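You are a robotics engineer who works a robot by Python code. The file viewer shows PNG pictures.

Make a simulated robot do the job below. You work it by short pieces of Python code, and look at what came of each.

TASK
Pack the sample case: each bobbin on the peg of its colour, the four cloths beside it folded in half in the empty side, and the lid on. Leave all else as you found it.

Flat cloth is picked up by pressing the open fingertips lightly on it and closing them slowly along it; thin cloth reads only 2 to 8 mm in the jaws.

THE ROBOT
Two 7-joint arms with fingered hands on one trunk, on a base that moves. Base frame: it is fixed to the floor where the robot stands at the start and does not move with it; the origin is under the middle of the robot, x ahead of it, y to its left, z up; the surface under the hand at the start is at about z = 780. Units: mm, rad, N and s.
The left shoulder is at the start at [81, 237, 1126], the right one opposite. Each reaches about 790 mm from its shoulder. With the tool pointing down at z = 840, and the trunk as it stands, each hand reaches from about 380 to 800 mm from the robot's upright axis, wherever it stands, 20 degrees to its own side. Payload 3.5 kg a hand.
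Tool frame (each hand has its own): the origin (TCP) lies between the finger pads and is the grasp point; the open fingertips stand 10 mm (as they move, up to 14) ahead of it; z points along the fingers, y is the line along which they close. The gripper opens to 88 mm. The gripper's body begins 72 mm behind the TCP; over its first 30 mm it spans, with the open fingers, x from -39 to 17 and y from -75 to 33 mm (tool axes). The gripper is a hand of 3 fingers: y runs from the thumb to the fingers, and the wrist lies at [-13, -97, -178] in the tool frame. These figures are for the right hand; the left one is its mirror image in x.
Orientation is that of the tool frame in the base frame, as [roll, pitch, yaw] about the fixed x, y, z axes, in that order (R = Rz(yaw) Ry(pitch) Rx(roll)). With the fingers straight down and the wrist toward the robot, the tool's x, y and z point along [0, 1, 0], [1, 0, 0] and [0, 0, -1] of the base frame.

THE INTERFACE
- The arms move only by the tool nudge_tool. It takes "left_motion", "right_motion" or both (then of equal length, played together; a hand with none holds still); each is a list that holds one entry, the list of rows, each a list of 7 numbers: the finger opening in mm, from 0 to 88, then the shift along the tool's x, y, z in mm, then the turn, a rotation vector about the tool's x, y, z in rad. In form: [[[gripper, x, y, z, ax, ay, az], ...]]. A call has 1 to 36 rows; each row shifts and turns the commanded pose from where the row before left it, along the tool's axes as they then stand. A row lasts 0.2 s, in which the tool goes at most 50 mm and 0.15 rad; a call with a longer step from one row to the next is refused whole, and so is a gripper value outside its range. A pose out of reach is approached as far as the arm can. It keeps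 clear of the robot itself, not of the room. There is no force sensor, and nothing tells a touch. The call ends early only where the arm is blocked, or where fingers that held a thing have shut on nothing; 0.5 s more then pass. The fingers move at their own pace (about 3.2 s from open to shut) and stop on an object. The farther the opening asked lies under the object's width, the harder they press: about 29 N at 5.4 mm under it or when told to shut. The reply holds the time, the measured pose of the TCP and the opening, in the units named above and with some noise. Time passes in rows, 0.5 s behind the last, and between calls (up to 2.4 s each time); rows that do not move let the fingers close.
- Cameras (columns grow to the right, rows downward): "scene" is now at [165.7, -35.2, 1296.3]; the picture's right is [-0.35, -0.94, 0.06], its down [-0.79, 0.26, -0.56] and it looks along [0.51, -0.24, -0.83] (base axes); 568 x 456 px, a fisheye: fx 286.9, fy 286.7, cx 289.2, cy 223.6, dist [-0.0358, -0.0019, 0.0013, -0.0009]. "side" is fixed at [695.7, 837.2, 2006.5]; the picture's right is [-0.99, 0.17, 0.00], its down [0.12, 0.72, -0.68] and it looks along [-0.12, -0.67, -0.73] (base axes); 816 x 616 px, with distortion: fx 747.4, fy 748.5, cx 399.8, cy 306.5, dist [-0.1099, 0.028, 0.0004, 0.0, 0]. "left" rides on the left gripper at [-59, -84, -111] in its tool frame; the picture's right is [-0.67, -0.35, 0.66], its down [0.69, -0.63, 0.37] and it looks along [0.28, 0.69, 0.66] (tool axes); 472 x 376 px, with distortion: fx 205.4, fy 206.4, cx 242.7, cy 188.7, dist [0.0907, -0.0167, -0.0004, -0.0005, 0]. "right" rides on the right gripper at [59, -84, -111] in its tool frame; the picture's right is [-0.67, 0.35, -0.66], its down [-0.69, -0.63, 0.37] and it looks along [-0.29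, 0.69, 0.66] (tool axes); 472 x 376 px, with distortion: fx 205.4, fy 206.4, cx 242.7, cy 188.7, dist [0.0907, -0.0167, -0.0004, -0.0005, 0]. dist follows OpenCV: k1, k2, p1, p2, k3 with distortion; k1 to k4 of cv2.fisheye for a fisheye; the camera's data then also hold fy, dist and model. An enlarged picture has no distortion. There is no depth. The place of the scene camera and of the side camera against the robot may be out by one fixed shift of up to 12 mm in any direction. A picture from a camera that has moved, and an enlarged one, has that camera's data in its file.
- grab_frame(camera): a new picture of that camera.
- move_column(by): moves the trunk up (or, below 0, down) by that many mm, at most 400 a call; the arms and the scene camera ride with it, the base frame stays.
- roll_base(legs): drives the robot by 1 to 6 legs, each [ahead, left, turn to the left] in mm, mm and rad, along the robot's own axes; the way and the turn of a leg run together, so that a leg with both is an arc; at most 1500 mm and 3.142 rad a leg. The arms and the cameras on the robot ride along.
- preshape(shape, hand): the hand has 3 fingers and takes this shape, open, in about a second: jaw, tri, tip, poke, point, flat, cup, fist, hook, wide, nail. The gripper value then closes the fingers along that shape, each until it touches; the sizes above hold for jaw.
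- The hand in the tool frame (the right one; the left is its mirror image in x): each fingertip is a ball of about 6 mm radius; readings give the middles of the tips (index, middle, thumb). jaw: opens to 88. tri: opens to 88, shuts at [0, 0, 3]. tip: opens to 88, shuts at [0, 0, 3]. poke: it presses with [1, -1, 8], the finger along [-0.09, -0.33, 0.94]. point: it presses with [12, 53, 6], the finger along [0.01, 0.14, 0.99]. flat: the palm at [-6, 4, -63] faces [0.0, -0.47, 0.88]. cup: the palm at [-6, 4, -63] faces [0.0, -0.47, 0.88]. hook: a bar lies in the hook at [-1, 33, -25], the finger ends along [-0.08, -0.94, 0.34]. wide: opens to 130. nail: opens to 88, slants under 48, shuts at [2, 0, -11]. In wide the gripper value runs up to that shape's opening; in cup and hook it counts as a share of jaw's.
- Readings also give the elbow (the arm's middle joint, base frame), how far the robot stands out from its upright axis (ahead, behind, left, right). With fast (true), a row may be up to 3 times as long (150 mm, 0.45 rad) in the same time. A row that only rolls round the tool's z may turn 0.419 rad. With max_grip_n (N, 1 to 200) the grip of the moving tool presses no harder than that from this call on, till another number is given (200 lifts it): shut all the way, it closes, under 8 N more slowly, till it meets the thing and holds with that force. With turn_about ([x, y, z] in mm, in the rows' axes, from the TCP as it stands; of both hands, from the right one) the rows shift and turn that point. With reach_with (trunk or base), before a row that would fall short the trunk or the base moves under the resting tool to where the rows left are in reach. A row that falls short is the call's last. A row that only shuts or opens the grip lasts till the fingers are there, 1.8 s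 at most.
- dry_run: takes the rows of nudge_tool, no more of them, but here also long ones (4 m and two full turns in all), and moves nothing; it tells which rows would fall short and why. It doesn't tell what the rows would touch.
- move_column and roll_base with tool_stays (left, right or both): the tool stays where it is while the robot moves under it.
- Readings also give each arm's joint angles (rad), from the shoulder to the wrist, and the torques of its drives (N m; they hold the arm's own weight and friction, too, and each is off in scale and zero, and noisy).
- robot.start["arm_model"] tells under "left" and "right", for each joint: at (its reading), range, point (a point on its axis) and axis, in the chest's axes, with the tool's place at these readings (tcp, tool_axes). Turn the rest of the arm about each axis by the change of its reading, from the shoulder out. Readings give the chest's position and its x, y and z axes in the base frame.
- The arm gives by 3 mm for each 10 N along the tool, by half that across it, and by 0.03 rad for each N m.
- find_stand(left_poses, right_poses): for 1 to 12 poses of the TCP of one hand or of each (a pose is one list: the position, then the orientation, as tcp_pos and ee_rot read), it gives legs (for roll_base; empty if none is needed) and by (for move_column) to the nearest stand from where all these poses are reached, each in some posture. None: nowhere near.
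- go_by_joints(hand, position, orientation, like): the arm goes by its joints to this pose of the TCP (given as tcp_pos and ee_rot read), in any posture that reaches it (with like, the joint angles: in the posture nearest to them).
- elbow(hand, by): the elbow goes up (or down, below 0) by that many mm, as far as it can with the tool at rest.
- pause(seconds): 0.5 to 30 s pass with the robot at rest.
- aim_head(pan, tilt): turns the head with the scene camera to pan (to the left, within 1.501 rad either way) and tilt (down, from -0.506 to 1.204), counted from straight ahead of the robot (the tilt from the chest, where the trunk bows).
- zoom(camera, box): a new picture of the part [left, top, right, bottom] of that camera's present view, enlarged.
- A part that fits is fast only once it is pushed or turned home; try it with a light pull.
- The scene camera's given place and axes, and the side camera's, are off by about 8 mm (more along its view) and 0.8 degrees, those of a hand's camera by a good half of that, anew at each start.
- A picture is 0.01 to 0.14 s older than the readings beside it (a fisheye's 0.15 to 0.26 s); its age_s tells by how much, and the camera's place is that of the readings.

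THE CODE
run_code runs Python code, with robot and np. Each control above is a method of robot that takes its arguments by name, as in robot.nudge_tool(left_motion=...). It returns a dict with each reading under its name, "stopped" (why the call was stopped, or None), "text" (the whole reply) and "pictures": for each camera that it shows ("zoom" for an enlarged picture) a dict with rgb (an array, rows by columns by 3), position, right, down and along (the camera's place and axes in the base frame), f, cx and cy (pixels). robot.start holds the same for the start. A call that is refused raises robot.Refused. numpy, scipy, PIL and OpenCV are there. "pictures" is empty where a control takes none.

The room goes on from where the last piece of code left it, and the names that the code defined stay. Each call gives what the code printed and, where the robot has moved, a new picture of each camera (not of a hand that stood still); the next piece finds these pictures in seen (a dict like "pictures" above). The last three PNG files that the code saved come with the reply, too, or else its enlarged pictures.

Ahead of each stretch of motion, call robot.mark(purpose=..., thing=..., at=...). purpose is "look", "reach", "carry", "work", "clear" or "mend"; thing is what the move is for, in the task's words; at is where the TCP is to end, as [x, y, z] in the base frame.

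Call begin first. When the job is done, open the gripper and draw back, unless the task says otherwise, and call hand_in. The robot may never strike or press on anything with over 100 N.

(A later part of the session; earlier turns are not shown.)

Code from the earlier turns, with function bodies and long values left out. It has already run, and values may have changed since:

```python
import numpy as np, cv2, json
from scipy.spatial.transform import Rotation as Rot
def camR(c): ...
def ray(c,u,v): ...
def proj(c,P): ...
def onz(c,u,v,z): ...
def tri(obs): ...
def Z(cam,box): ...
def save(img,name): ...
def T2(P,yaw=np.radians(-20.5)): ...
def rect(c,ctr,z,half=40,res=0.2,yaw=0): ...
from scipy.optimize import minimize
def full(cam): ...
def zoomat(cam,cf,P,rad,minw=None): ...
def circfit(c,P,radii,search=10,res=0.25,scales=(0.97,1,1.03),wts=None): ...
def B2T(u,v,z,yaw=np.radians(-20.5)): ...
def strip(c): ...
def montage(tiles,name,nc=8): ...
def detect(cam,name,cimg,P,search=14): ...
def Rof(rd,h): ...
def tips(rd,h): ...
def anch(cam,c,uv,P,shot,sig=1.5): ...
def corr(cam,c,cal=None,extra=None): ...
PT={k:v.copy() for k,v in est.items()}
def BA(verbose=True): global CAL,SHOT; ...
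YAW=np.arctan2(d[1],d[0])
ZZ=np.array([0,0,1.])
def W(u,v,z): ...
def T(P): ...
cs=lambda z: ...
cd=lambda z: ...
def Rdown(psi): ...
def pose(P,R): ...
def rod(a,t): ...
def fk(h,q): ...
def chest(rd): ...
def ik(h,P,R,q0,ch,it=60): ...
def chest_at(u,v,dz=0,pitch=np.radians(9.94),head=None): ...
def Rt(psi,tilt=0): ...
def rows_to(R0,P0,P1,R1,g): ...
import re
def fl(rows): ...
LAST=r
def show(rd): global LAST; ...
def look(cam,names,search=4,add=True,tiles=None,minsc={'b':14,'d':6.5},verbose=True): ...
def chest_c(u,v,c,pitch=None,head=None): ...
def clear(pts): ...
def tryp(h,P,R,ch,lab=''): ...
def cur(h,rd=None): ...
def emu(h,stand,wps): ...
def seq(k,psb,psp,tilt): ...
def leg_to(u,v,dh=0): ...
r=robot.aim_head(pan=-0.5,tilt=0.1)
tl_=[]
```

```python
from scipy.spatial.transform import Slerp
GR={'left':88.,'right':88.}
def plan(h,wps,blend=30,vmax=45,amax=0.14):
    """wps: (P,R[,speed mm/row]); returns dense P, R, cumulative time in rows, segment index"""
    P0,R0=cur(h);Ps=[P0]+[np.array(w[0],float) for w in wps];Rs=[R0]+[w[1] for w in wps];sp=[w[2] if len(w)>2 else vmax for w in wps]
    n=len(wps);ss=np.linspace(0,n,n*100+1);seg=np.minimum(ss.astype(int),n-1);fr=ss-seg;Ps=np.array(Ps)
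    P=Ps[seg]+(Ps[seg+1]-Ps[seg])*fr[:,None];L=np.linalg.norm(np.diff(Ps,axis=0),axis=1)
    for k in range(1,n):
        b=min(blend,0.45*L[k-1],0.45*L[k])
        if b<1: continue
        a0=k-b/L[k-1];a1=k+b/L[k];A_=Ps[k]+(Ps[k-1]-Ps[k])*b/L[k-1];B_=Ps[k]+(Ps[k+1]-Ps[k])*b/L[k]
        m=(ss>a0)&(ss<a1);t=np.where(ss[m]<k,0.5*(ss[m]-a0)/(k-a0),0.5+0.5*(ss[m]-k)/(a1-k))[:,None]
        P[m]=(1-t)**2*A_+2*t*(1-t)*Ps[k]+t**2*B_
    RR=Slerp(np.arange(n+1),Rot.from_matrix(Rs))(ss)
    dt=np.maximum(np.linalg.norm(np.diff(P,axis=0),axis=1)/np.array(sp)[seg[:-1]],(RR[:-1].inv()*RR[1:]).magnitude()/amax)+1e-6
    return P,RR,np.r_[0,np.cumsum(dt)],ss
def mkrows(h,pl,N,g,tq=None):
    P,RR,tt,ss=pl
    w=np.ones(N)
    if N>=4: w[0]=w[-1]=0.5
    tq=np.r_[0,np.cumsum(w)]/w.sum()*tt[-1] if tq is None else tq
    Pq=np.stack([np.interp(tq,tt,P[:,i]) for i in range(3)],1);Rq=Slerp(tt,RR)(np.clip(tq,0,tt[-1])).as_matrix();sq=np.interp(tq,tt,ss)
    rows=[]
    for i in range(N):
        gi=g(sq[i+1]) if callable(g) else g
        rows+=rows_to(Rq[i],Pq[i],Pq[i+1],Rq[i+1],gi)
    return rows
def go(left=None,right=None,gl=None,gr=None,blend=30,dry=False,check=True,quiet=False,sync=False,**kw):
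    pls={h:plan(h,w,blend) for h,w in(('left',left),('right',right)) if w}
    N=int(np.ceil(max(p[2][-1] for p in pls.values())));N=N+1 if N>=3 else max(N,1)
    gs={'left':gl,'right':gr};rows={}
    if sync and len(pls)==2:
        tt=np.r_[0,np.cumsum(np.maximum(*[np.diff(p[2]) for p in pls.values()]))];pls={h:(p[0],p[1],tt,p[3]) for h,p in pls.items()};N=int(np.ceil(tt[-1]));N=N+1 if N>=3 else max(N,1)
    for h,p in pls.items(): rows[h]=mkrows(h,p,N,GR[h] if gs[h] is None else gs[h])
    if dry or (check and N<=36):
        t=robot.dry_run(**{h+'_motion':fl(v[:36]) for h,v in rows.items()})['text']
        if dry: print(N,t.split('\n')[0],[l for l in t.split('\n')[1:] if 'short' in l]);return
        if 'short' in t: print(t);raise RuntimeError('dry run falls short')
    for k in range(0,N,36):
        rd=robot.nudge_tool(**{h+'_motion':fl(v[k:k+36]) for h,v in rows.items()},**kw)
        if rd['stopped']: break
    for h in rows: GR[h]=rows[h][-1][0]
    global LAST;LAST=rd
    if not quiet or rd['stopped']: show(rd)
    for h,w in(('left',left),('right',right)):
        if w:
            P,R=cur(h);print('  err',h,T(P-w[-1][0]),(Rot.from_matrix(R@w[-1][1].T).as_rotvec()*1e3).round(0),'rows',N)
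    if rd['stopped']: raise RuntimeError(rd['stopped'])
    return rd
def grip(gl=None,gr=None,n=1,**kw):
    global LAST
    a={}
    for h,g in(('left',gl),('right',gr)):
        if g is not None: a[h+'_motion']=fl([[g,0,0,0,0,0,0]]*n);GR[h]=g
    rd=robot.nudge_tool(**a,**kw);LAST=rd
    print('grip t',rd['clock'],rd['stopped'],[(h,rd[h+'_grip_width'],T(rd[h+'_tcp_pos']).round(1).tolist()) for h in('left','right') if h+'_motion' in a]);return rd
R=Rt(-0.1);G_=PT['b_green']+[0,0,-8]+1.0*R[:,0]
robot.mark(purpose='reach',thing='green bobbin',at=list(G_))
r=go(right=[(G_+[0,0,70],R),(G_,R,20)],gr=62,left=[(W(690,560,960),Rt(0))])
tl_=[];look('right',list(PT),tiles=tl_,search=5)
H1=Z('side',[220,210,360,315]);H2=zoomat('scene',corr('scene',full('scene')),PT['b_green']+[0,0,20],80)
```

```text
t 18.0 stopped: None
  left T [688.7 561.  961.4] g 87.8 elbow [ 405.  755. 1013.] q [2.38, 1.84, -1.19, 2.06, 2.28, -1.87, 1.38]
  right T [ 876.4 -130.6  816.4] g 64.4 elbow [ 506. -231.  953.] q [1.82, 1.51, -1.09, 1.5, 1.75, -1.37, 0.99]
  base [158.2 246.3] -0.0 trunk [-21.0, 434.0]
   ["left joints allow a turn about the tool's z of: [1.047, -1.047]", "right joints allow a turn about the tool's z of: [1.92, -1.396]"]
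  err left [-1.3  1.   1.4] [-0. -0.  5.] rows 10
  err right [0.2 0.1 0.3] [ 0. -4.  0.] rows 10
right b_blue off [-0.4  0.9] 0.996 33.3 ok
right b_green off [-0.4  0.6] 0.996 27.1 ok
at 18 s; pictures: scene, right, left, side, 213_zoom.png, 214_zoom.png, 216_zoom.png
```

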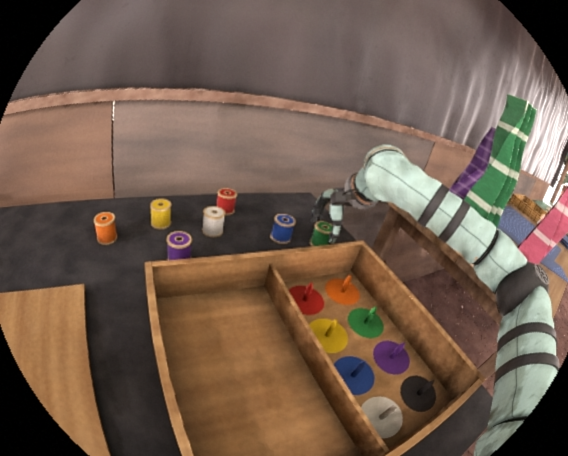

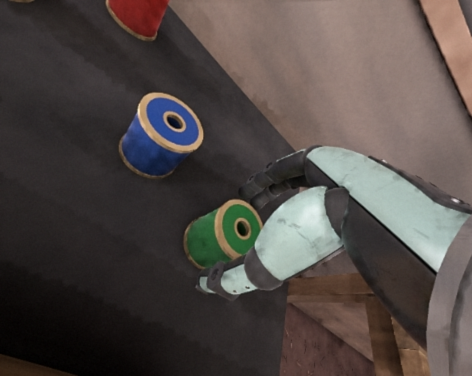

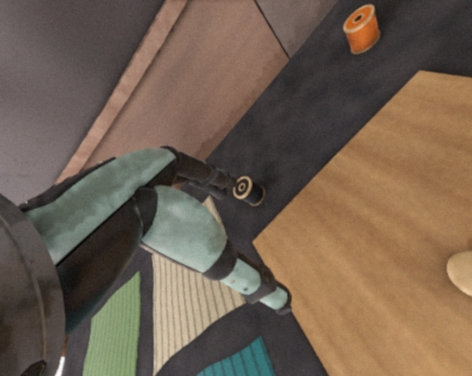

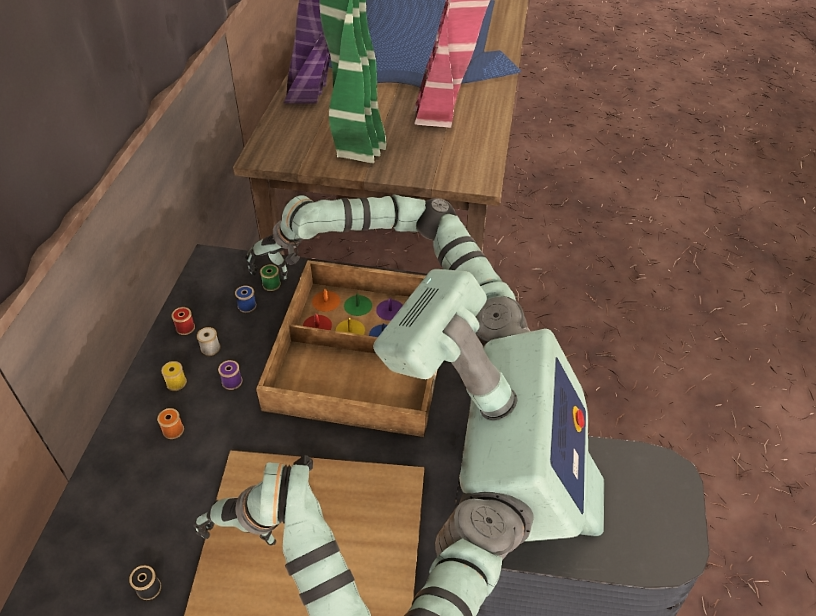

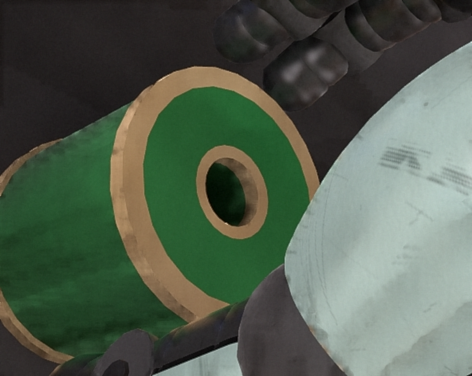

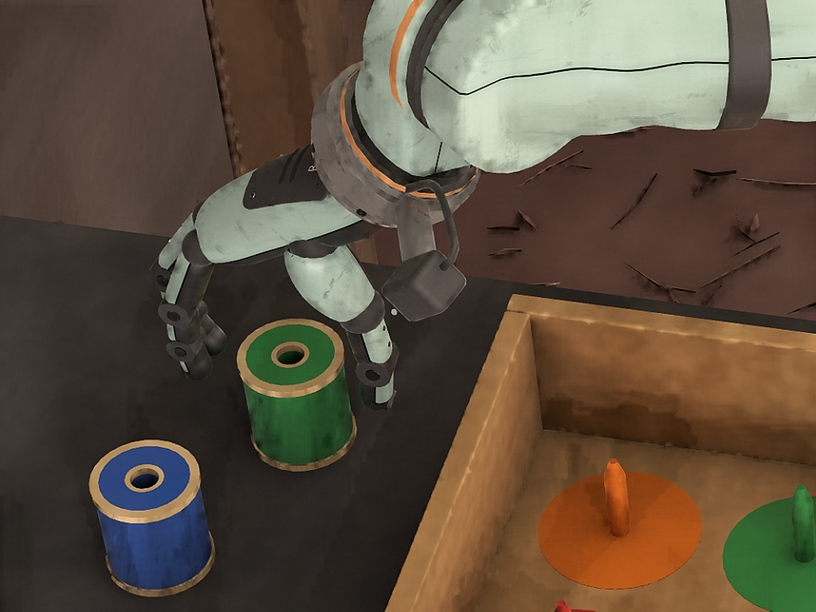

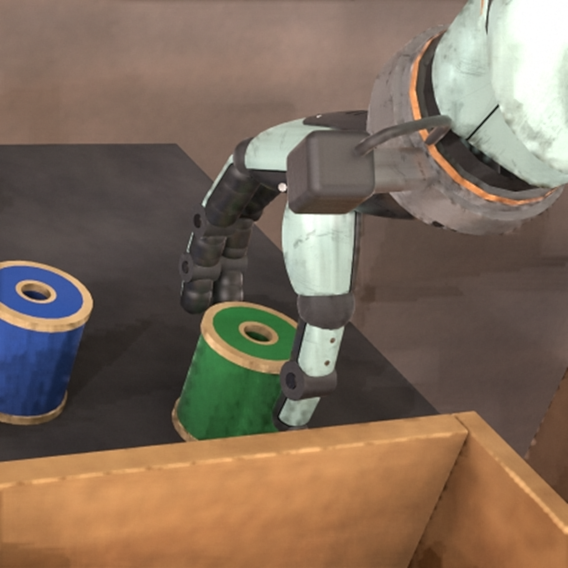

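```python
r=grip(gr=32,max_grip_n=10);print(r['right_fingertips'])
def held(h='right',ctr=(-1,0,-8),tilt=0,tiles=None):
    """fit bobbin top centre and axis in the tool frame, from the hand camera"""
    cf=full(h);cc=corr(h,cf);rd=robot.grab_frame(camera=h)
    P,R=cur(h);top=P+R@np.array(ctr,float);ax=R@rod(np.array([1.,0,0]),tilt)@np.array([0,0,1.])
    uv=proj(cc,[top+ax*20])[0];z=Z(h,[int(uv[0]-60),int(uv[1]-52),int(uv[0]+70),int(uv[1]+52)]);zc=corr(h,z)
    im=cv2.GaussianBlur(z['rgb'].astype(np.float32),(0,0),1.2);gx=cv2.Sobel(im,cv2.CV_32F,1,0);gy=cv2.Sobel(im,cv2.CV_32F,0,1)
    ang=np.linspace(0,2*np.pi,90,endpoint=False)
    def circ(c,a,rad,dz):
        e1=np.cross(a,R[:,1]);e1/=np.linalg.norm(e1);e2=np.cross(a,e1);n=np.cos(ang)[:,None]*e1+np.sin(ang)[:,None]*e2
        return c+a*dz+rad*n,n
    def sc(x):
        c=top+R@x[:3];a=R@Rot.from_rotvec([x[3]/44+tilt,x[4]/44,0]).as_matrix()[:,2];s=0;cur_=[]
        for rad,dz,w in[(7.5,0,1),(17.5,0,1),(5.5,0,.5),(21,44,1)]:
            X,n=circ(c,a,rad,dz);u=proj(zc,X);t=np.roll(u,-1,0)-np.roll(u,1,0);nn=np.stack([t[:,1],-t[:,0]],1);nn/=np.linalg.norm(nn,axis=1)[:,None]
            m=np.ones(len(u),bool) if dz==0 else ((zc['position']-X)*n).sum(1)>5
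            mx,my=u[m,0].astype(np.float32)[None],u[m,1].astype(np.float32)[None]
            g=cv2.remap(gx,mx,my,1)[0]*nn[m,:1]+cv2.remap(gy,mx,my,1)[0]*nn[m,1:]
            s+=w*np.mean(np.sqrt(np.linalg.norm(g,axis=1)));cur_.append(u[m])
        return s,c,a,cur_
    best=None
    st=sorted(([a,b,c_,0,0] for a in np.arange(-3,3.1,1) for b in np.arange(-3,3.1,1) for c_ in (-2,-1,0,1,2)),key=lambda x:-sc(np.array(x,float))[0])[:4]
    for x0 in st:
      for t0 in ((0,0),(2,0),(-2,0),(0,2),(0,-2)):
        x0=np.array(x0,float);x0[3:]=t0;o=minimize(lambda x:-sc(x)[0],x0,method='Nelder-Mead',options={'initial_simplex':np.vstack([x0,x0+np.eye(5)*.6]),'xatol':.03,'fatol':.01})
        if best is None or o.fun<best.fun: best=o
    s,c,a,cu=sc(best.x);vis=z['rgb'].copy()
    for u in cu:
        for p in u: cv2.circle(vis,(int(round(p[0])),int(round(p[1]))),1,(0,255,255),-1)
    save(vis,'held.png');ct,at=R.T@(c-P),R.T@a
    print('held top',ct.round(1),'bottom',(ct+44*at).round(1),'tilt deg',np.degrees(at[:2]).round(1),'score',round(s,1));return ct,at
ct,at=held()
H1=Z('side',[235,225,315,300]);save(H1['rgb'],'h1.png')
```

```text
grip t 20.3 None [('right', 33.2, [876.3, -131.3, 816.5])]
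[[4.8, 21.0, 3.0], [-8.9, 22.1, 4.5], [0.1, -26.1, 3.2]]
held top [-0.9 -1.1 -8. ] bottom [-0.4 -1.7 36. ] tilt deg [ 0.6 -0.8] score 49.4
at 20 s; pictures: scene, right, side, held.png, h1.png
```

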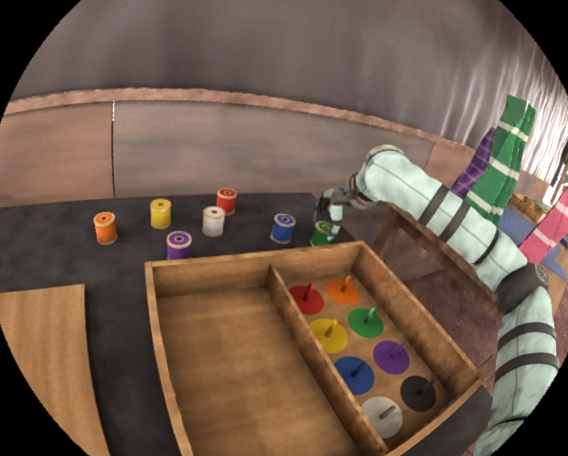

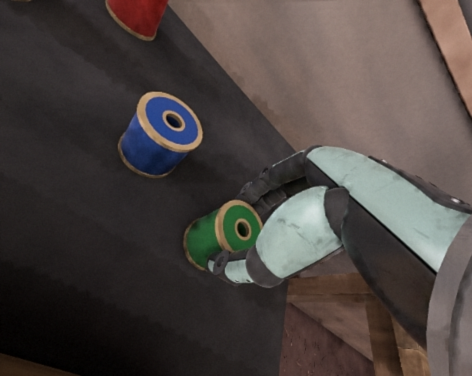

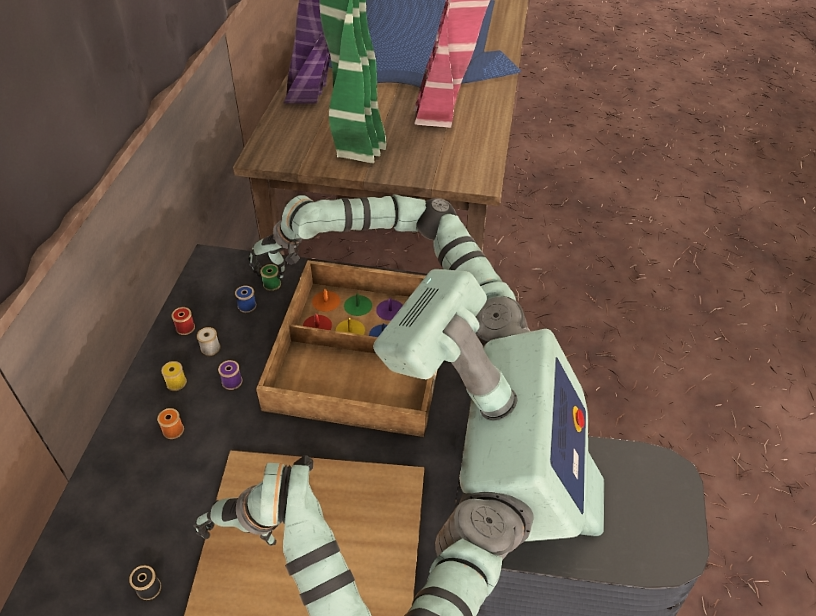

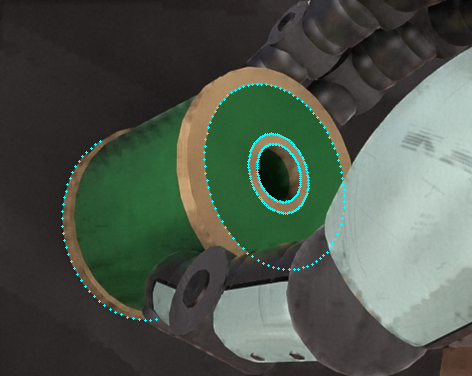

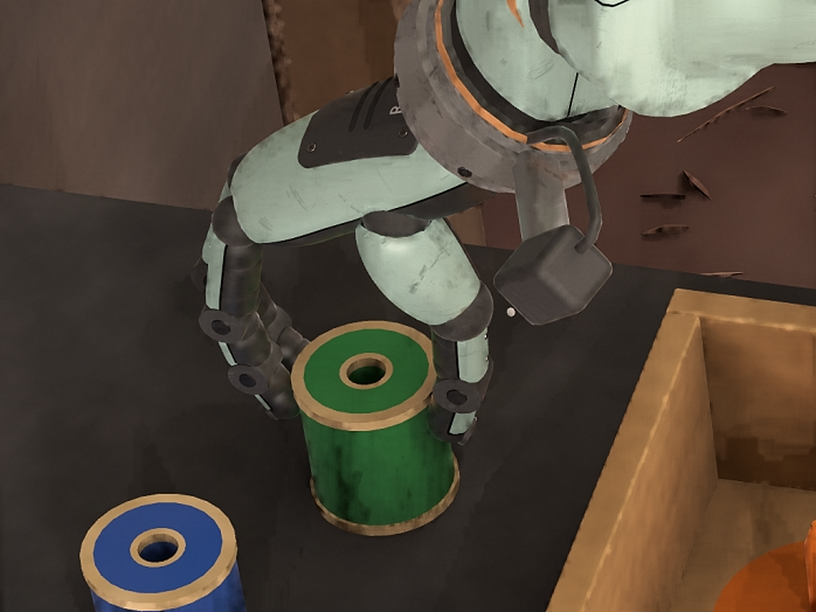

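```python
r=grip(gr=20,max_grip_n=10);print(r['right_fingertips'])
def finger_pts(c,px,xt):
    P,R=cur('right');o,d=ray(c,*px);o=R.T@(o-P);d=R.T@d;return (o+d*(xt-o[0])/d[0]).round(1)
hc=corr('side',H1)
for n,px,xt in[('index DIP',(247,380),14),('index PIP',(219,323),17),('thumb IP',(456,397),9)]: print(n,finger_pts(hc,px,xt))
def over(k,R,ct,at,dz):
    """TCP that puts the bobbin's bottom centre dz above the disc k"""
    return PT['d_'+k]+[0,0,dz]-R@(ct+44*at)
ct,at=held()
P,R=cur('right');R1=Rt(0.0);Pp=over('green',R1,ct,at,47)
robot.mark(purpose='carry',thing='green bobbin',at=list(over('green',R1,ct,at,1)))
r=go(right=[(P+[0,0,105],R,30),(np.r_[Pp[:2],P[2]+105],R1),(Pp,R1,22)],blend=22)
ct,at=held();look('right',[n for n in PT if n[0]=='d'])
H2=zoomat('scene',corr('scene',full('scene')),PT['d_green']+[0,0,50],50);save(H2['rgb'],'h2.png')
```

```text
grip t 20.7 None [('right', 33.9, [876.2, -131.4, 816.5])]
[[4.8, 21.0, 3.0], [-8.9, 22.1, 4.5], [0.1, -26.1, 3.2]]
index DIP [ 14.   28.4 -10.2]
index PIP [ 17.   32.  -33.8]
thumb IP [  9.  -33.2 -16.1]
held top [-0.9 -1.1 -8. ] bottom [-0.2 -1.6 36. ] tilt deg [ 0.9 -0.6] score 48.9
t 23.6 stopped: None
  left T [688.7 561.  961.5] g 87.8 elbow [ 405.  755. 1013.] q [2.38, 1.84, -1.19, 2.06, 2.27, -1.86, 1.38]
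  right T [663.2 -95.3 871.5] g 33.9 elbow [ 333. -272. 1001.] q [2.01, 2.12, -1.12, 2.3, 2.05, -1.44, 1.18]
  base [158.2 246.3] -0.0 trunk [-21.0, 434.0]
   ["right joints allow a turn about the tool's z of: [1.047, -1.222]"]
  err right [0.5 0.5 0.6] [-5.  2. -5.] rows 12
held top [-1.3 -1.5 -8.2] bottom [ 0.3 -1.6 35.8] tilt deg [ 2.1 -0.2] score 57.9
right d_red off [-0.9  0.9] 0.995 10.1 ok
right d_orange off [-1.   1.1] 0.996 6.3 -
right d_yellow off [-0.5  0.9] 0.994 10.1 ok
right d_green off [-0.5  1.2] 0.994 9.8 ok
right d_purple off [-0.2  1.2] 0.994 8.3 ok
at 24 s; pictures: scene, right, side, held.png, h2.png
```

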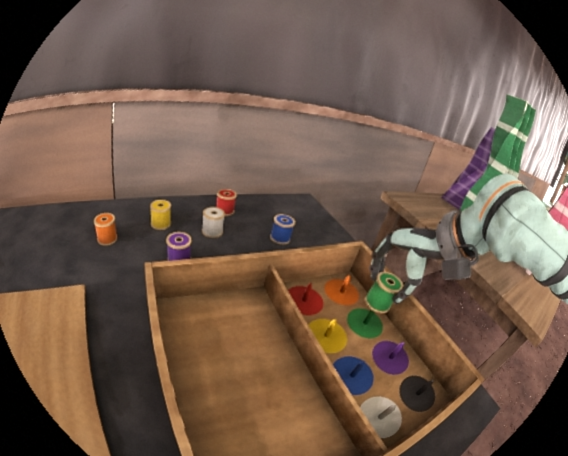

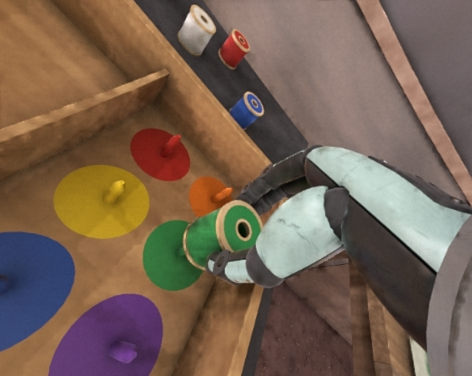

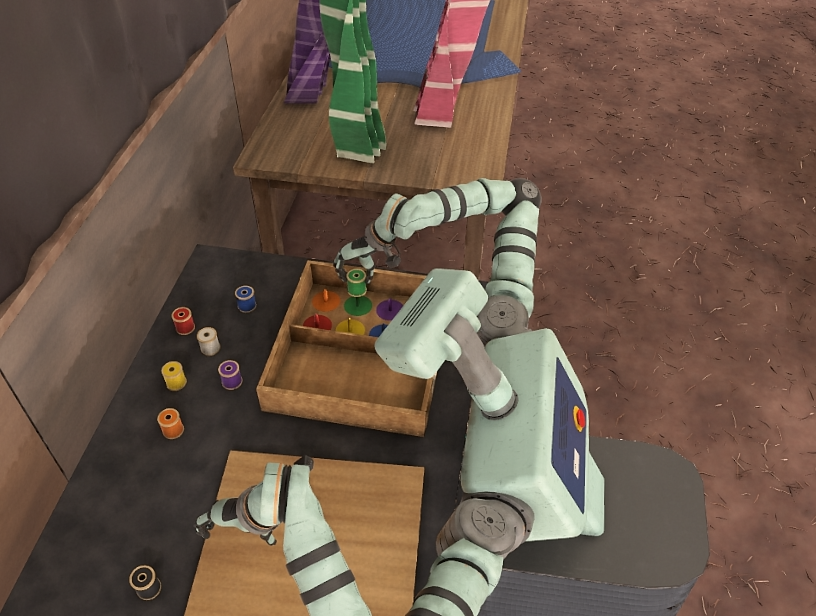

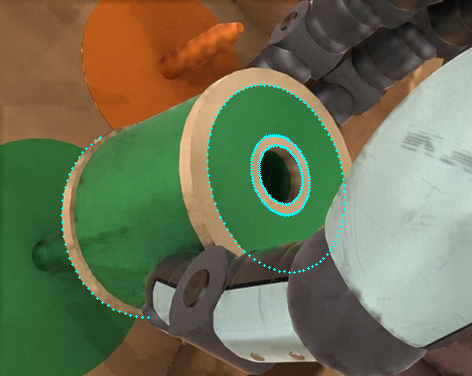

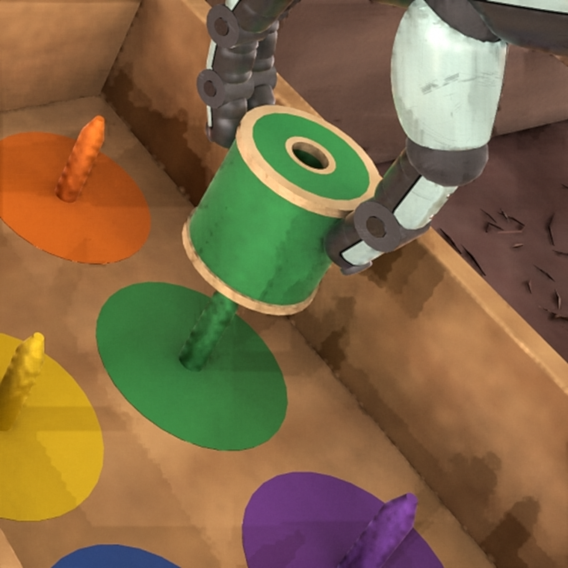

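```python
def discoff(k,h='right'):
    out=look(h,[n for n in PT if n[0]=='d' and np.linalg.norm(PT[n]-PT['d_'+k])<115 and n[2:] not in DONE],verbose=False)
    if not out: print('no disc seen');return np.zeros(3)
    off=np.median([out[n]-PT[n] for n in out],axis=0);print('disc off',T(off)[:2],list(out));return off
DONE=[]
def insert(k,R,ct,at,off,dz=1.0):
    P1=over(k,R,ct,at,41)+off
    # half way down the bore is guided at both ends: aim the bobbin's middle at the peg
    P2=PT['d_'+k]+off+[0,0,dz+22]-R@(ct+22*at)
    return go(right=[(P1,R,8),(P2,R,11)],blend=3)
off=discoff('green');r=insert('green',R1,ct,at,off)
ct2,at2=held()
```

```text
disc off [-0.5  1. ] ['d_red', 'd_yellow', 'd_green', 'd_purple']
t 25.0 stopped: None
  left T [688.7 561.  961.5] g 87.8 elbow [ 405.  755. 1013.] q [2.38, 1.84, -1.19, 2.06, 2.27, -1.86, 1.38]
  right T [662.4 -94.1 824.5] g 33.9 elbow [ 324. -272. 1002.] q [1.93, 2.15, -1.22, 2.38, 1.86, -1.24, 1.17]
  base [158.2 246.3] -0.0 trunk [-21.0, 434.0]
   ["right joints allow a turn about the tool's z of: [1.047, -1.396]"]
  err right [ 0.2  0.4 -0.2] [ 3. -3.  3.] rows 6
held top [-2.9  1.1 -5.4] bottom [-2.7  2.6 38.5] tilt deg [0.3 1.9] score 49.7
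at 25 s; pictures: scene, right, side, held.png
```

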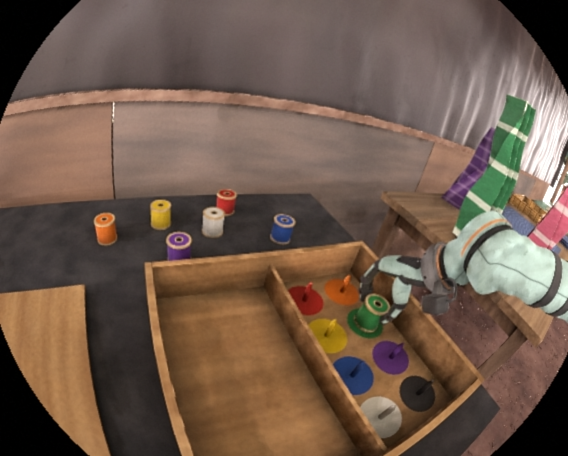

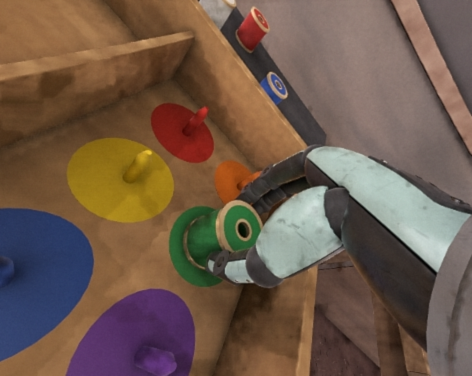

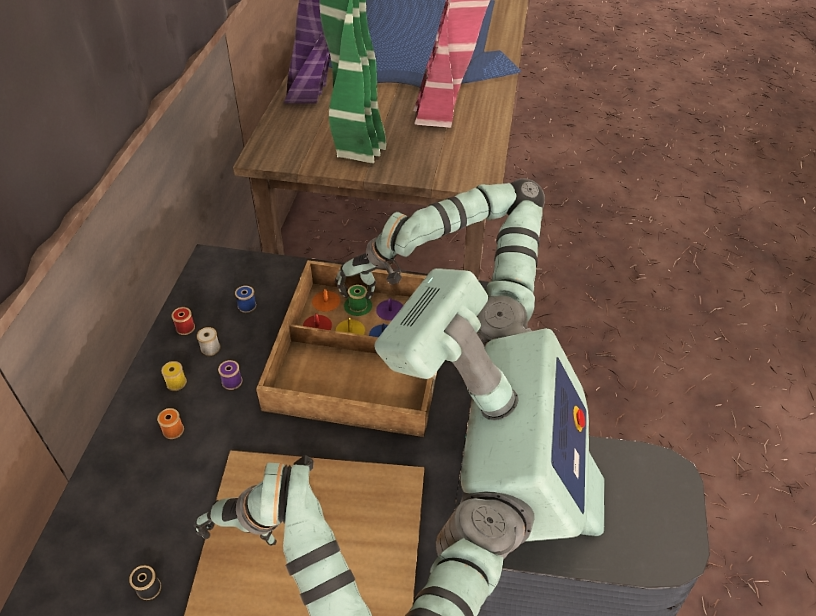

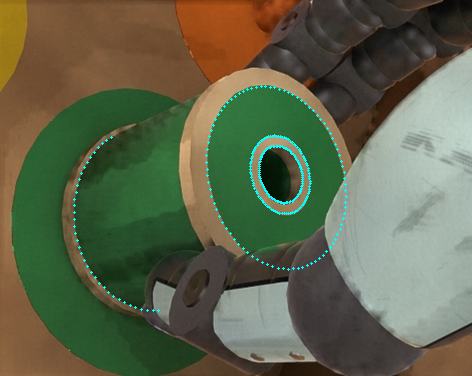

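```python
import inspect
_held=held
def held(h='right',ctr=(-1.2,-1.3,-8),tilt=0):
    cf=full(h);cc=corr(h,cf)
    P,R=cur(h);top=P+R@np.array(ctr,float);ax=R@rod(np.array([1.,0,0]),tilt)@np.array([0,0,1.])
    uv=proj(cc,[top+ax*20])[0];z=Z(h,[int(uv[0]-60),int(uv[1]-52),int(uv[0]+70),int(uv[1]+52)]);zc=corr(h,z)
    im=cv2.GaussianBlur(z['rgb'].astype(np.float32),(0,0),1.2);gx=cv2.Sobel(im,cv2.CV_32F,1,0);gy=cv2.Sobel(im,cv2.CV_32F,0,1)
    ang=np.linspace(0,2*np.pi,90,endpoint=False);vr=R.T@(top-zc['position']);vr/=np.linalg.norm(vr)
    def sc(x):
        c=top+R@x[:3];a=R@rod(np.array([1.,0,0]),x[3]/44+tilt)@rod(np.array([0,1.,0]),x[4]/44)[:,2];s=0;cur_=[]
        e1=np.cross(a,R[:,1]);e1/=np.linalg.norm(e1);e2=np.cross(a,e1);n=np.cos(ang)[:,None]*e1+np.sin(ang)[:,None]*e2
        for rad,dz,w in[(7.5,0,1),(17.5,0,1),(5.5,0,.5),(21,44,.7),(21,41,.7)]:
            X=c+a*dz+rad*n;u=proj(zc,X);t=np.roll(u,-1,0)-np.roll(u,1,0);nn=np.stack([t[:,1],-t[:,0]],1);nn/=np.linalg.norm(nn,axis=1)[:,None]
            m=np.ones(len(u),bool) if dz==0 else ((zc['position']-X)*n).sum(1)>5
            mx,my=u[m,0].astype(np.float32)[None],u[m,1].astype(np.float32)[None]
            g=cv2.remap(gx,mx,my,1)[0]*nn[m,:1]+cv2.remap(gy,mx,my,1)[0]*nn[m,1:]
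            s+=w*np.mean(np.sqrt(np.linalg.norm(g,axis=1)));cur_.append(u[m])
        return s-0.4*(x[:3]@vr)**2-0.03*(x[3]**2+x[4]**2),c,a,cur_
    best=None
    st=sorted(([a,b,c_,0,0] for a in np.arange(-3,3.1,1) for b in np.arange(-3,3.1,1) for c_ in (-2,-1,0,1,2)),key=lambda x:-sc(np.array(x,float))[0])[:2]
    for x0 in st:
      for t0 in ((0,0),(2,0),(-2,0),(0,2),(0,-2),(5,0),(-5,0)):
        x0=np.array(x0,float);x0[3:]=t0;o=minimize(lambda x:-sc(x)[0],x0,method='Nelder-Mead',options={'initial_simplex':np.vstack([x0,x0+np.eye(5)*.6]),'xatol':.03,'fatol':.01})
        if best is None or o.fun<best.fun: best=o
    s,c,a,cu=sc(best.x);vis=z['rgb'].copy()
    for u in cu:
        for p in u: cv2.circle(vis,(int(round(p[0])),int(round(p[1]))),1,(0,255,255),-1)
    save(vis,'held.png');ct,at=R.T@(c-P),R.T@a
    print('held top',ct.round(1),'bottom',(ct+44*at).round(1),'tilt deg',np.degrees(at[:2]).round(1),'score',round(s,1));return ct,at
def armclear(h,P=None,R=None):
    q=LAST[h+'_joint angles'];ch=chest(LAST)
    if P is None: pts=fk(h,q)[2]@ch[1].T+ch[0];e=0
    else: q,e,pts=ik(h,P,R,q,ch)
    return clear(pts),round(e),T(pts[3]).round()
def graspP(k,R,tilt=0):
    return PT['b_'+k]+[-0.1,0.7,-8-8*tilt]+1.2*R[:,0]+1.0*np.r_[R[:2,1],0]
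def release(k):
    robot.mark(purpose='clear',thing=k+' bobbin',at=list(cur('right')[0]+[0,0,70]));DONE.append(k)
    return grip(gr=50)
def reach(k,psi,tilt=0,hover=False,zt=892):
    P,R0=cur('right');R=Rt(psi,tilt);G=graspP(k,R,tilt)
    robot.mark(purpose='reach',thing=k+' bobbin',at=list(G))
    w=[(np.r_[P[:2],zt],R0,30),(np.r_[G[:2],zt-12],R)]+([] if hover else [(G,R,20)])
    go(right=w,gr=lambda s:50 if s<0.9 else 62,blend=25,quiet=True);print('arm clear',armclear('right',G,R));return G,R
def carry(k,psi,tilt=0):
    grip(gr=20,max_grip_n=10);ct,at=held(ctr=CT0(tilt),tilt=TL0(tilt))
    P,R=cur('right');R1=Rt(psi,tilt);Pp=over(k,R1,ct,at,48)
    robot.mark(purpose='carry',thing=k+' bobbin',at=list(over(k,R1,ct,at,1)))
    go(right=[(P+[0,0,100],R,30),(np.r_[Pp[:2],P[2]+100],R1),(Pp,R1,22)],blend=22)
    ct,at=held(ctr=ct,tilt=TL0(tilt));return R1,ct,at,discoff(k)
def CT0(tilt): return Rt(0,tilt).T@(np.array([0,0,8+8*tilt])-1.2*Rt(0)[:,0]-1.2*Rt(0)[:,1])
def TL0(tilt):
    a=Rt(0,tilt).T@np.array([0,0,-1.]);return np.arctan2(-a[1],a[2])
release('green');reach('blue',0.0)
R1,ct,at,off=carry('blue',0.9)
```

```text
grip t 26.2 None [('right', 48.6, [662.4, -94.1, 824.9])]
  err right [-0.3  0.6 -1. ] [0. 6. 0.] rows 12
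arm clear (array([27., 83.]), 0, array([ 558., -189.,  947.]))
grip t 30.4 None [('right', 33.9, [910.5, -53.6, 814.4])]
held top [-1.3 -0.3 -9.9] bottom [-1.2 -0.8 34.1] tilt deg [ 0.1 -0.6] score 52.0
t 33.6 stopped: None
  left T [688.7 561.  961.5] g 87.8 elbow [ 405.  755. 1013.] q [2.38, 1.84, -1.19, 2.06, 2.27, -1.86, 1.38]
  right T [586.5 -18.9 870.2] g 32.5 elbow [ 302. -270. 1003.] q [2.0, 2.22, -1.09, 2.4, 2.59, -1.23, 0.13]
  base [158.2 246.3] -0.0 trunk [-21.0, 434.0]
   ["right joints allow a turn about the tool's z of: [0.349, -0.524]"]
  err right [-0.2 -0.6  0.1] [-1. -2.  1.] rows 14
held top [-0.5 -2.  -9.5] bottom [-0.9 -2.7 34.5] tilt deg [-0.5 -0.9] score 52.8
disc off [-2.   0.1] ['d_blue', 'd_purple', 'd_white']
at 34 s; pictures: scene, right, side, held.png
```

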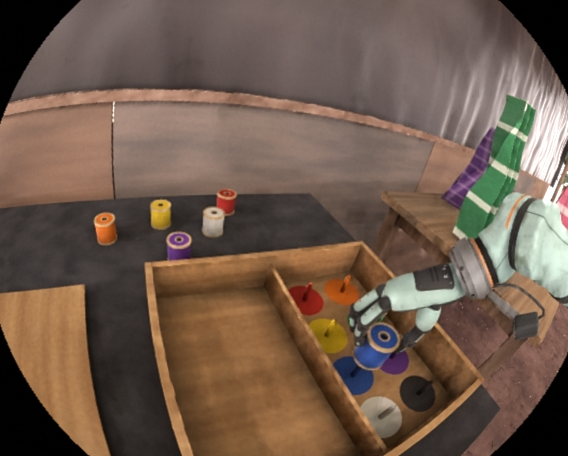

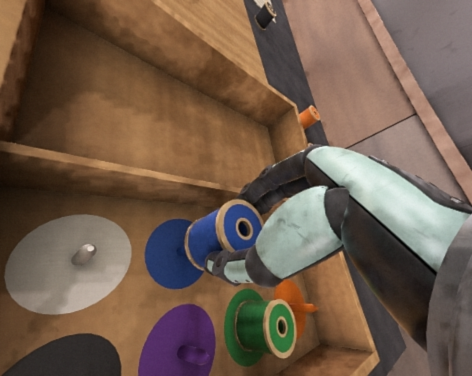

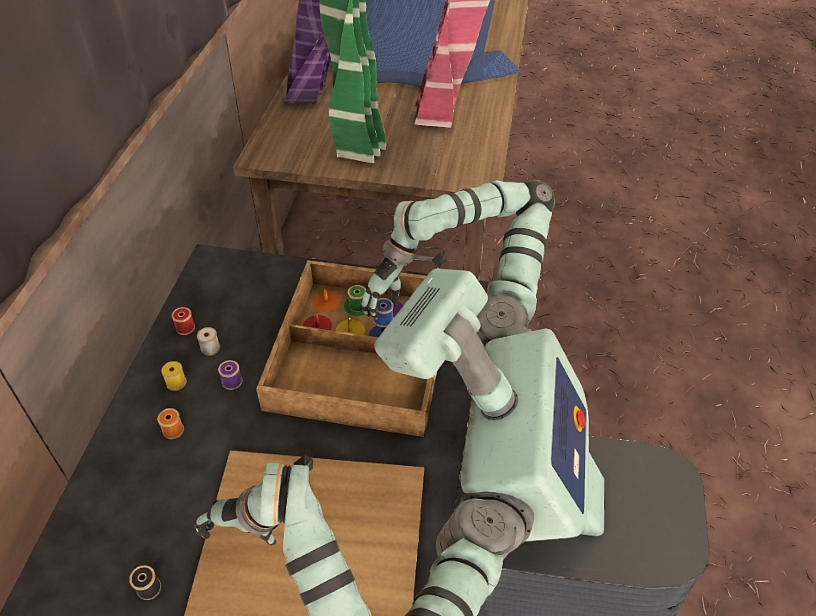

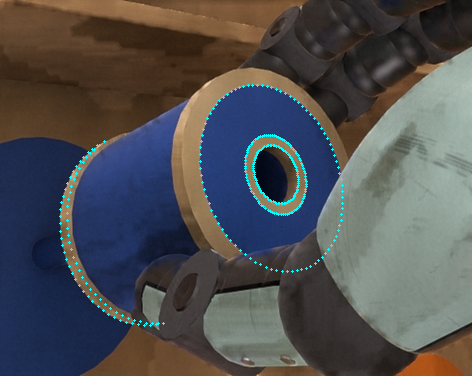

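```python
r=insert('blue',R1,ct,at,off)
ct2,at2=held(ctr=ct)
assert abs(ct2[2]-ct[2])<2.5
release('blue');reach('purple',0.4,zt=895)
R1,ct,at,off=carry('purple',0.35)
```

```text
t 35.1 stopped: None
  left T [688.8 561.  961.4] g 87.8 elbow [ 405.  755. 1013.] q [2.38, 1.84, -1.19, 2.06, 2.27, -1.86, 1.38]
  right T [586.1 -16.6 823.6] g 32.5 elbow [ 297. -268. 1004.] q [1.93, 2.24, -1.2, 2.48, 2.43, -1.04, 0.04]
  base [158.2 246.3] -0.0 trunk [-21.0, 434.0]
   ["right joints allow a turn about the tool's z of: [0.0, -0.698]"]
  err right [0.1 0.8 0.1] [-1. -2.  1.] rows 6
held top [-0.7 -2.2 -9.8] bottom [-1.2 -2.7 34.2] tilt deg [-0.7 -0.7] score 52.4
grip t 36.3 None [('right', 50.8, [585.8, -17.1, 823.3])]
  err right [ 0.8 -0.5 -0.3] [2. 6. 1.] rows 14
arm clear (array([27., 86.]), 0, array([ 610., -112.,  949.]))
grip t 41.4 None [('right', 33.9, [872.7, 158.8, 815.6])]
held top [-1.6 -1.3 -9. ] bottom [-1.6 -1.3 35. ] tilt deg [ 0. -0.] score 50.2
t 45.0 stopped: None
  left T [688.7 560.9 961.5] g 87.8 elbow [ 405.  755. 1013.] q [2.38, 1.84, -1.2, 2.06, 2.27, -1.86, 1.38]
  right T [586.4 -93.8 870.1] g 33.2 elbow [ 246. -264.  979.] q [2.17, 2.41, -1.25, 2.42, 2.34, -1.34, 0.6]
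  base [158.2 246.3] -0.0 trunk [-21.0, 434.0]
   ["right joints allow a turn about the tool's z of: [0.349, -0.873]"]
  err right [-1.3  0.1 -0.9] [ 2. -4. -4.] rows 15
held top [-1.4 -1.8 -9. ] bottom [-0.5 -2.  35. ] tilt deg [ 1.3 -0.2] score 54.2
disc off [-0.6  1.1] ['d_yellow', 'd_purple', 'd_white', 'd_black']
at 45 s; pictures: scene, right, side, held.png
```

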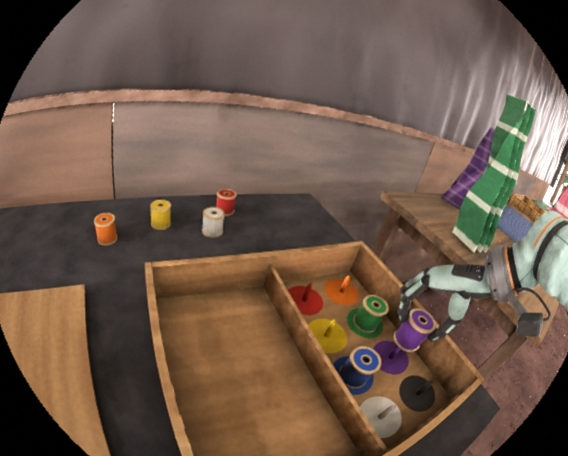

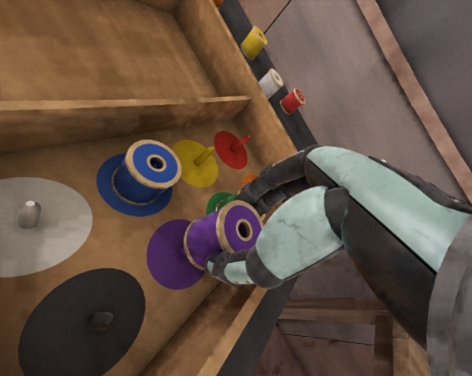

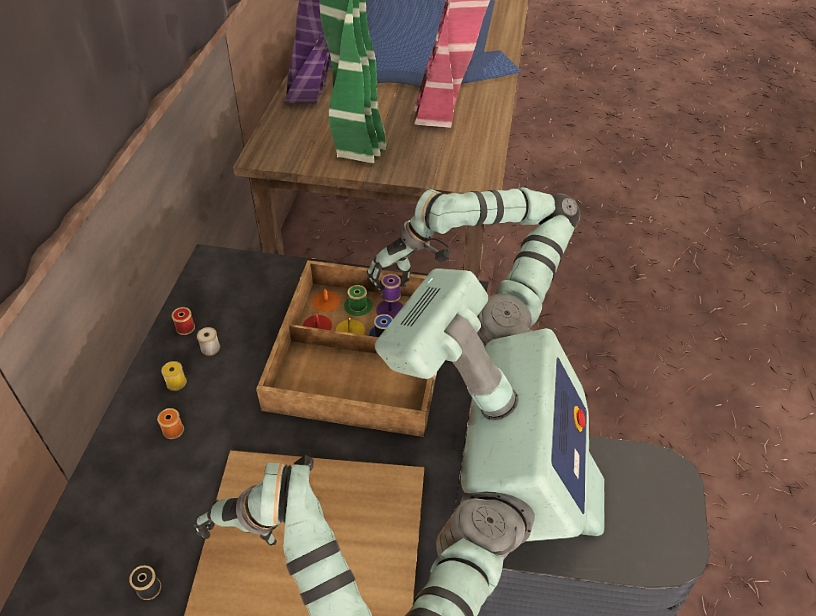

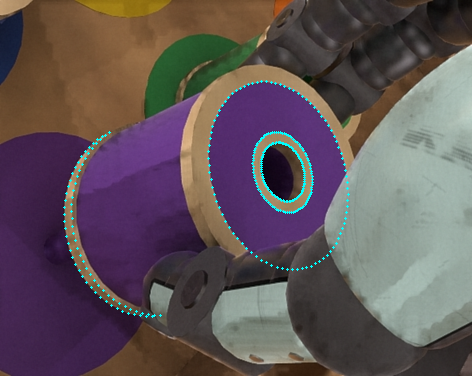

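```python
R1=Rt(0.55);r=insert('purple',R1,ct,at,off)
ct2,at2=held(ctr=ct)
assert abs(ct2[2]-ct[2])<2.5
release('purple');G,R=reach('orange',0.4,0.25,hover=True,zt=900);show(LAST);print(armclear('right'))
look('right',['b_orange','b_yellow','b_white','b_red'])
```

```text
t 46.8 stopped: None
  left T [688.7 561.  961.5] g 87.8 elbow [ 405.  755. 1013.] q [2.38, 1.84, -1.19, 2.06, 2.27, -1.86, 1.38]
  right T [588.3 -92.8 824.2] g 33.2 elbow [ 246. -266.  969.] q [2.2, 2.42, -1.48, 2.43, 2.29, -1.19, 0.27]
  base [158.2 246.3] -0.0 trunk [-21.0, 434.0]
   ["right joints allow a turn about the tool's z of: [0.175, -0.873]"]
  err right [0.7 0.1 0.3] [-1.  4. -2.] rows 7
held top [-1.4 -2.  -8.8] bottom [-0.3 -2.1 35.2] tilt deg [ 1.4 -0.1] score 48.0
grip t 48.7 None [('right', 50.4, [588.5, -92.1, 823.4])]
  err right [-1.3  0.8  1. ] [-2. -2.  1.] rows 16
arm clear (array([25., 87.]), 0, array([640.,  12., 948.]))
t 52.9 stopped: None
  left T [688.7 562.1 961.1] g 87.8 elbow [ 405.  755. 1014.] q [2.38, 1.84, -1.19, 2.06, 2.27, -1.87, 1.38]
  right T [946.1 297.6 889. ] g 63.7 elbow [630.  21. 986.] q [2.26, 0.58, -1.29, 1.01, 1.55, -1.16, 0.97]
  base [158.2 246.3] -0.0 trunk [-21.0, 434.0]
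   ["right joints allow a turn about the tool's z of: [0.873, -0.698]"]
(array([40., 91.]), 0, array([634.,  23., 986.]))
right b_orange off [-0.9 -0.9] 0.999 26.1 ok
right b_yellow off [-0.6 -1.4] 0.998 21.2 ok
at 53 s; pictures: scene, right, side, held.png
```

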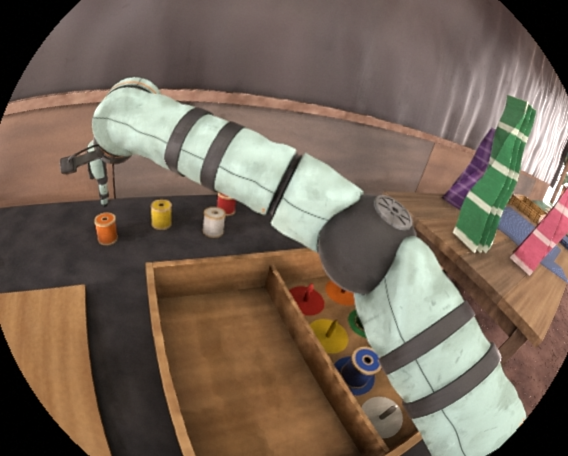

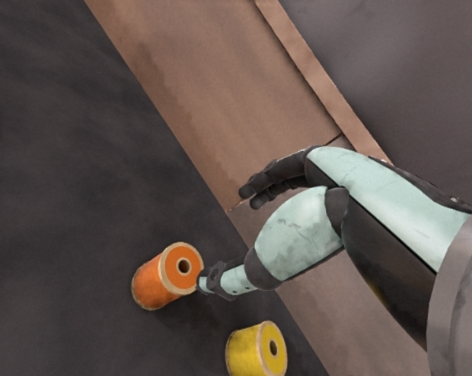

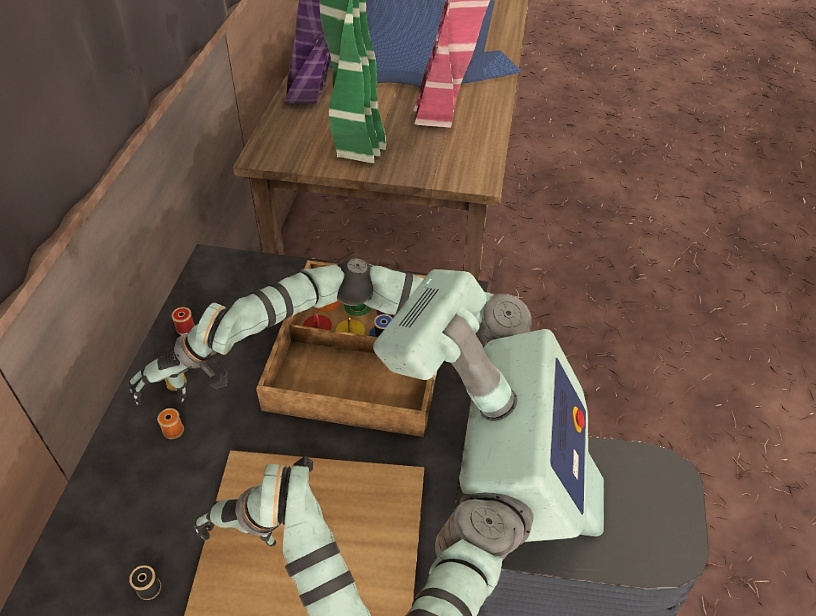

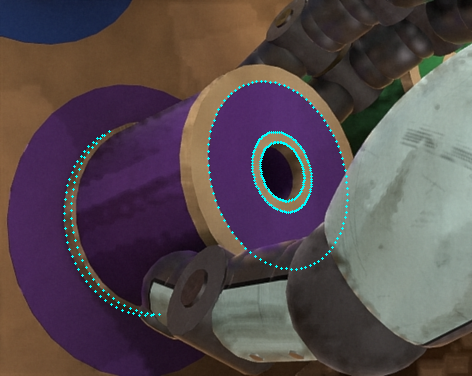

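```python
go(right=[(G+W(-0.7,-1.2,0),R,22)],quiet=True);print(armclear('right'))
R1,ct,at,off=carry('orange',0.15,0.25)
print('axis world',T(cur('right')[1]@at)*100)
```

```text
err right [-0.4 -0.1 -0.4] [-2. -2.  1.] rows 5
(array([25., 87.]), 0, array([640.,   9., 947.]))
grip t 55.7 None [('right', 35.3, [946.5, 296.0, 814.1])]
held top [ -1.3   2.1 -11.1] bottom [-1.4 -7.4 31.8] tilt deg [ -0.1 -12.5] score 46.7
t 60.1 stopped: None
  left T [689.  560.9 961.6] g 87.8 elbow [ 405.  755. 1013.] q [2.38, 1.84, -1.19, 2.06, 2.27, -1.87, 1.38]
  right T [735.6 -95.3 867.6] g 34.6 elbow [ 349. -274.  995.] q [2.05, 2.07, -1.33, 2.2, 1.71, -0.98, 0.91]
  base [158.2 246.3] -0.0 trunk [-21.0, 434.0]
   ["right joints allow a turn about the tool's z of: [1.222, -1.222]"]
  err right [ 1.  -0.4 -1. ] [0. 0. 7.] rows 16
held top [ -1.3   1.8 -10.8] bottom [-0.6 -7.7 32.2] tilt deg [  0.9 -12.4] score 45.5
disc off [-0.8  0.9] ['d_red', 'd_orange']
axis world [  2.9   2.  -99.9]
at 60 s; pictures: scene, right, side, held.png
```

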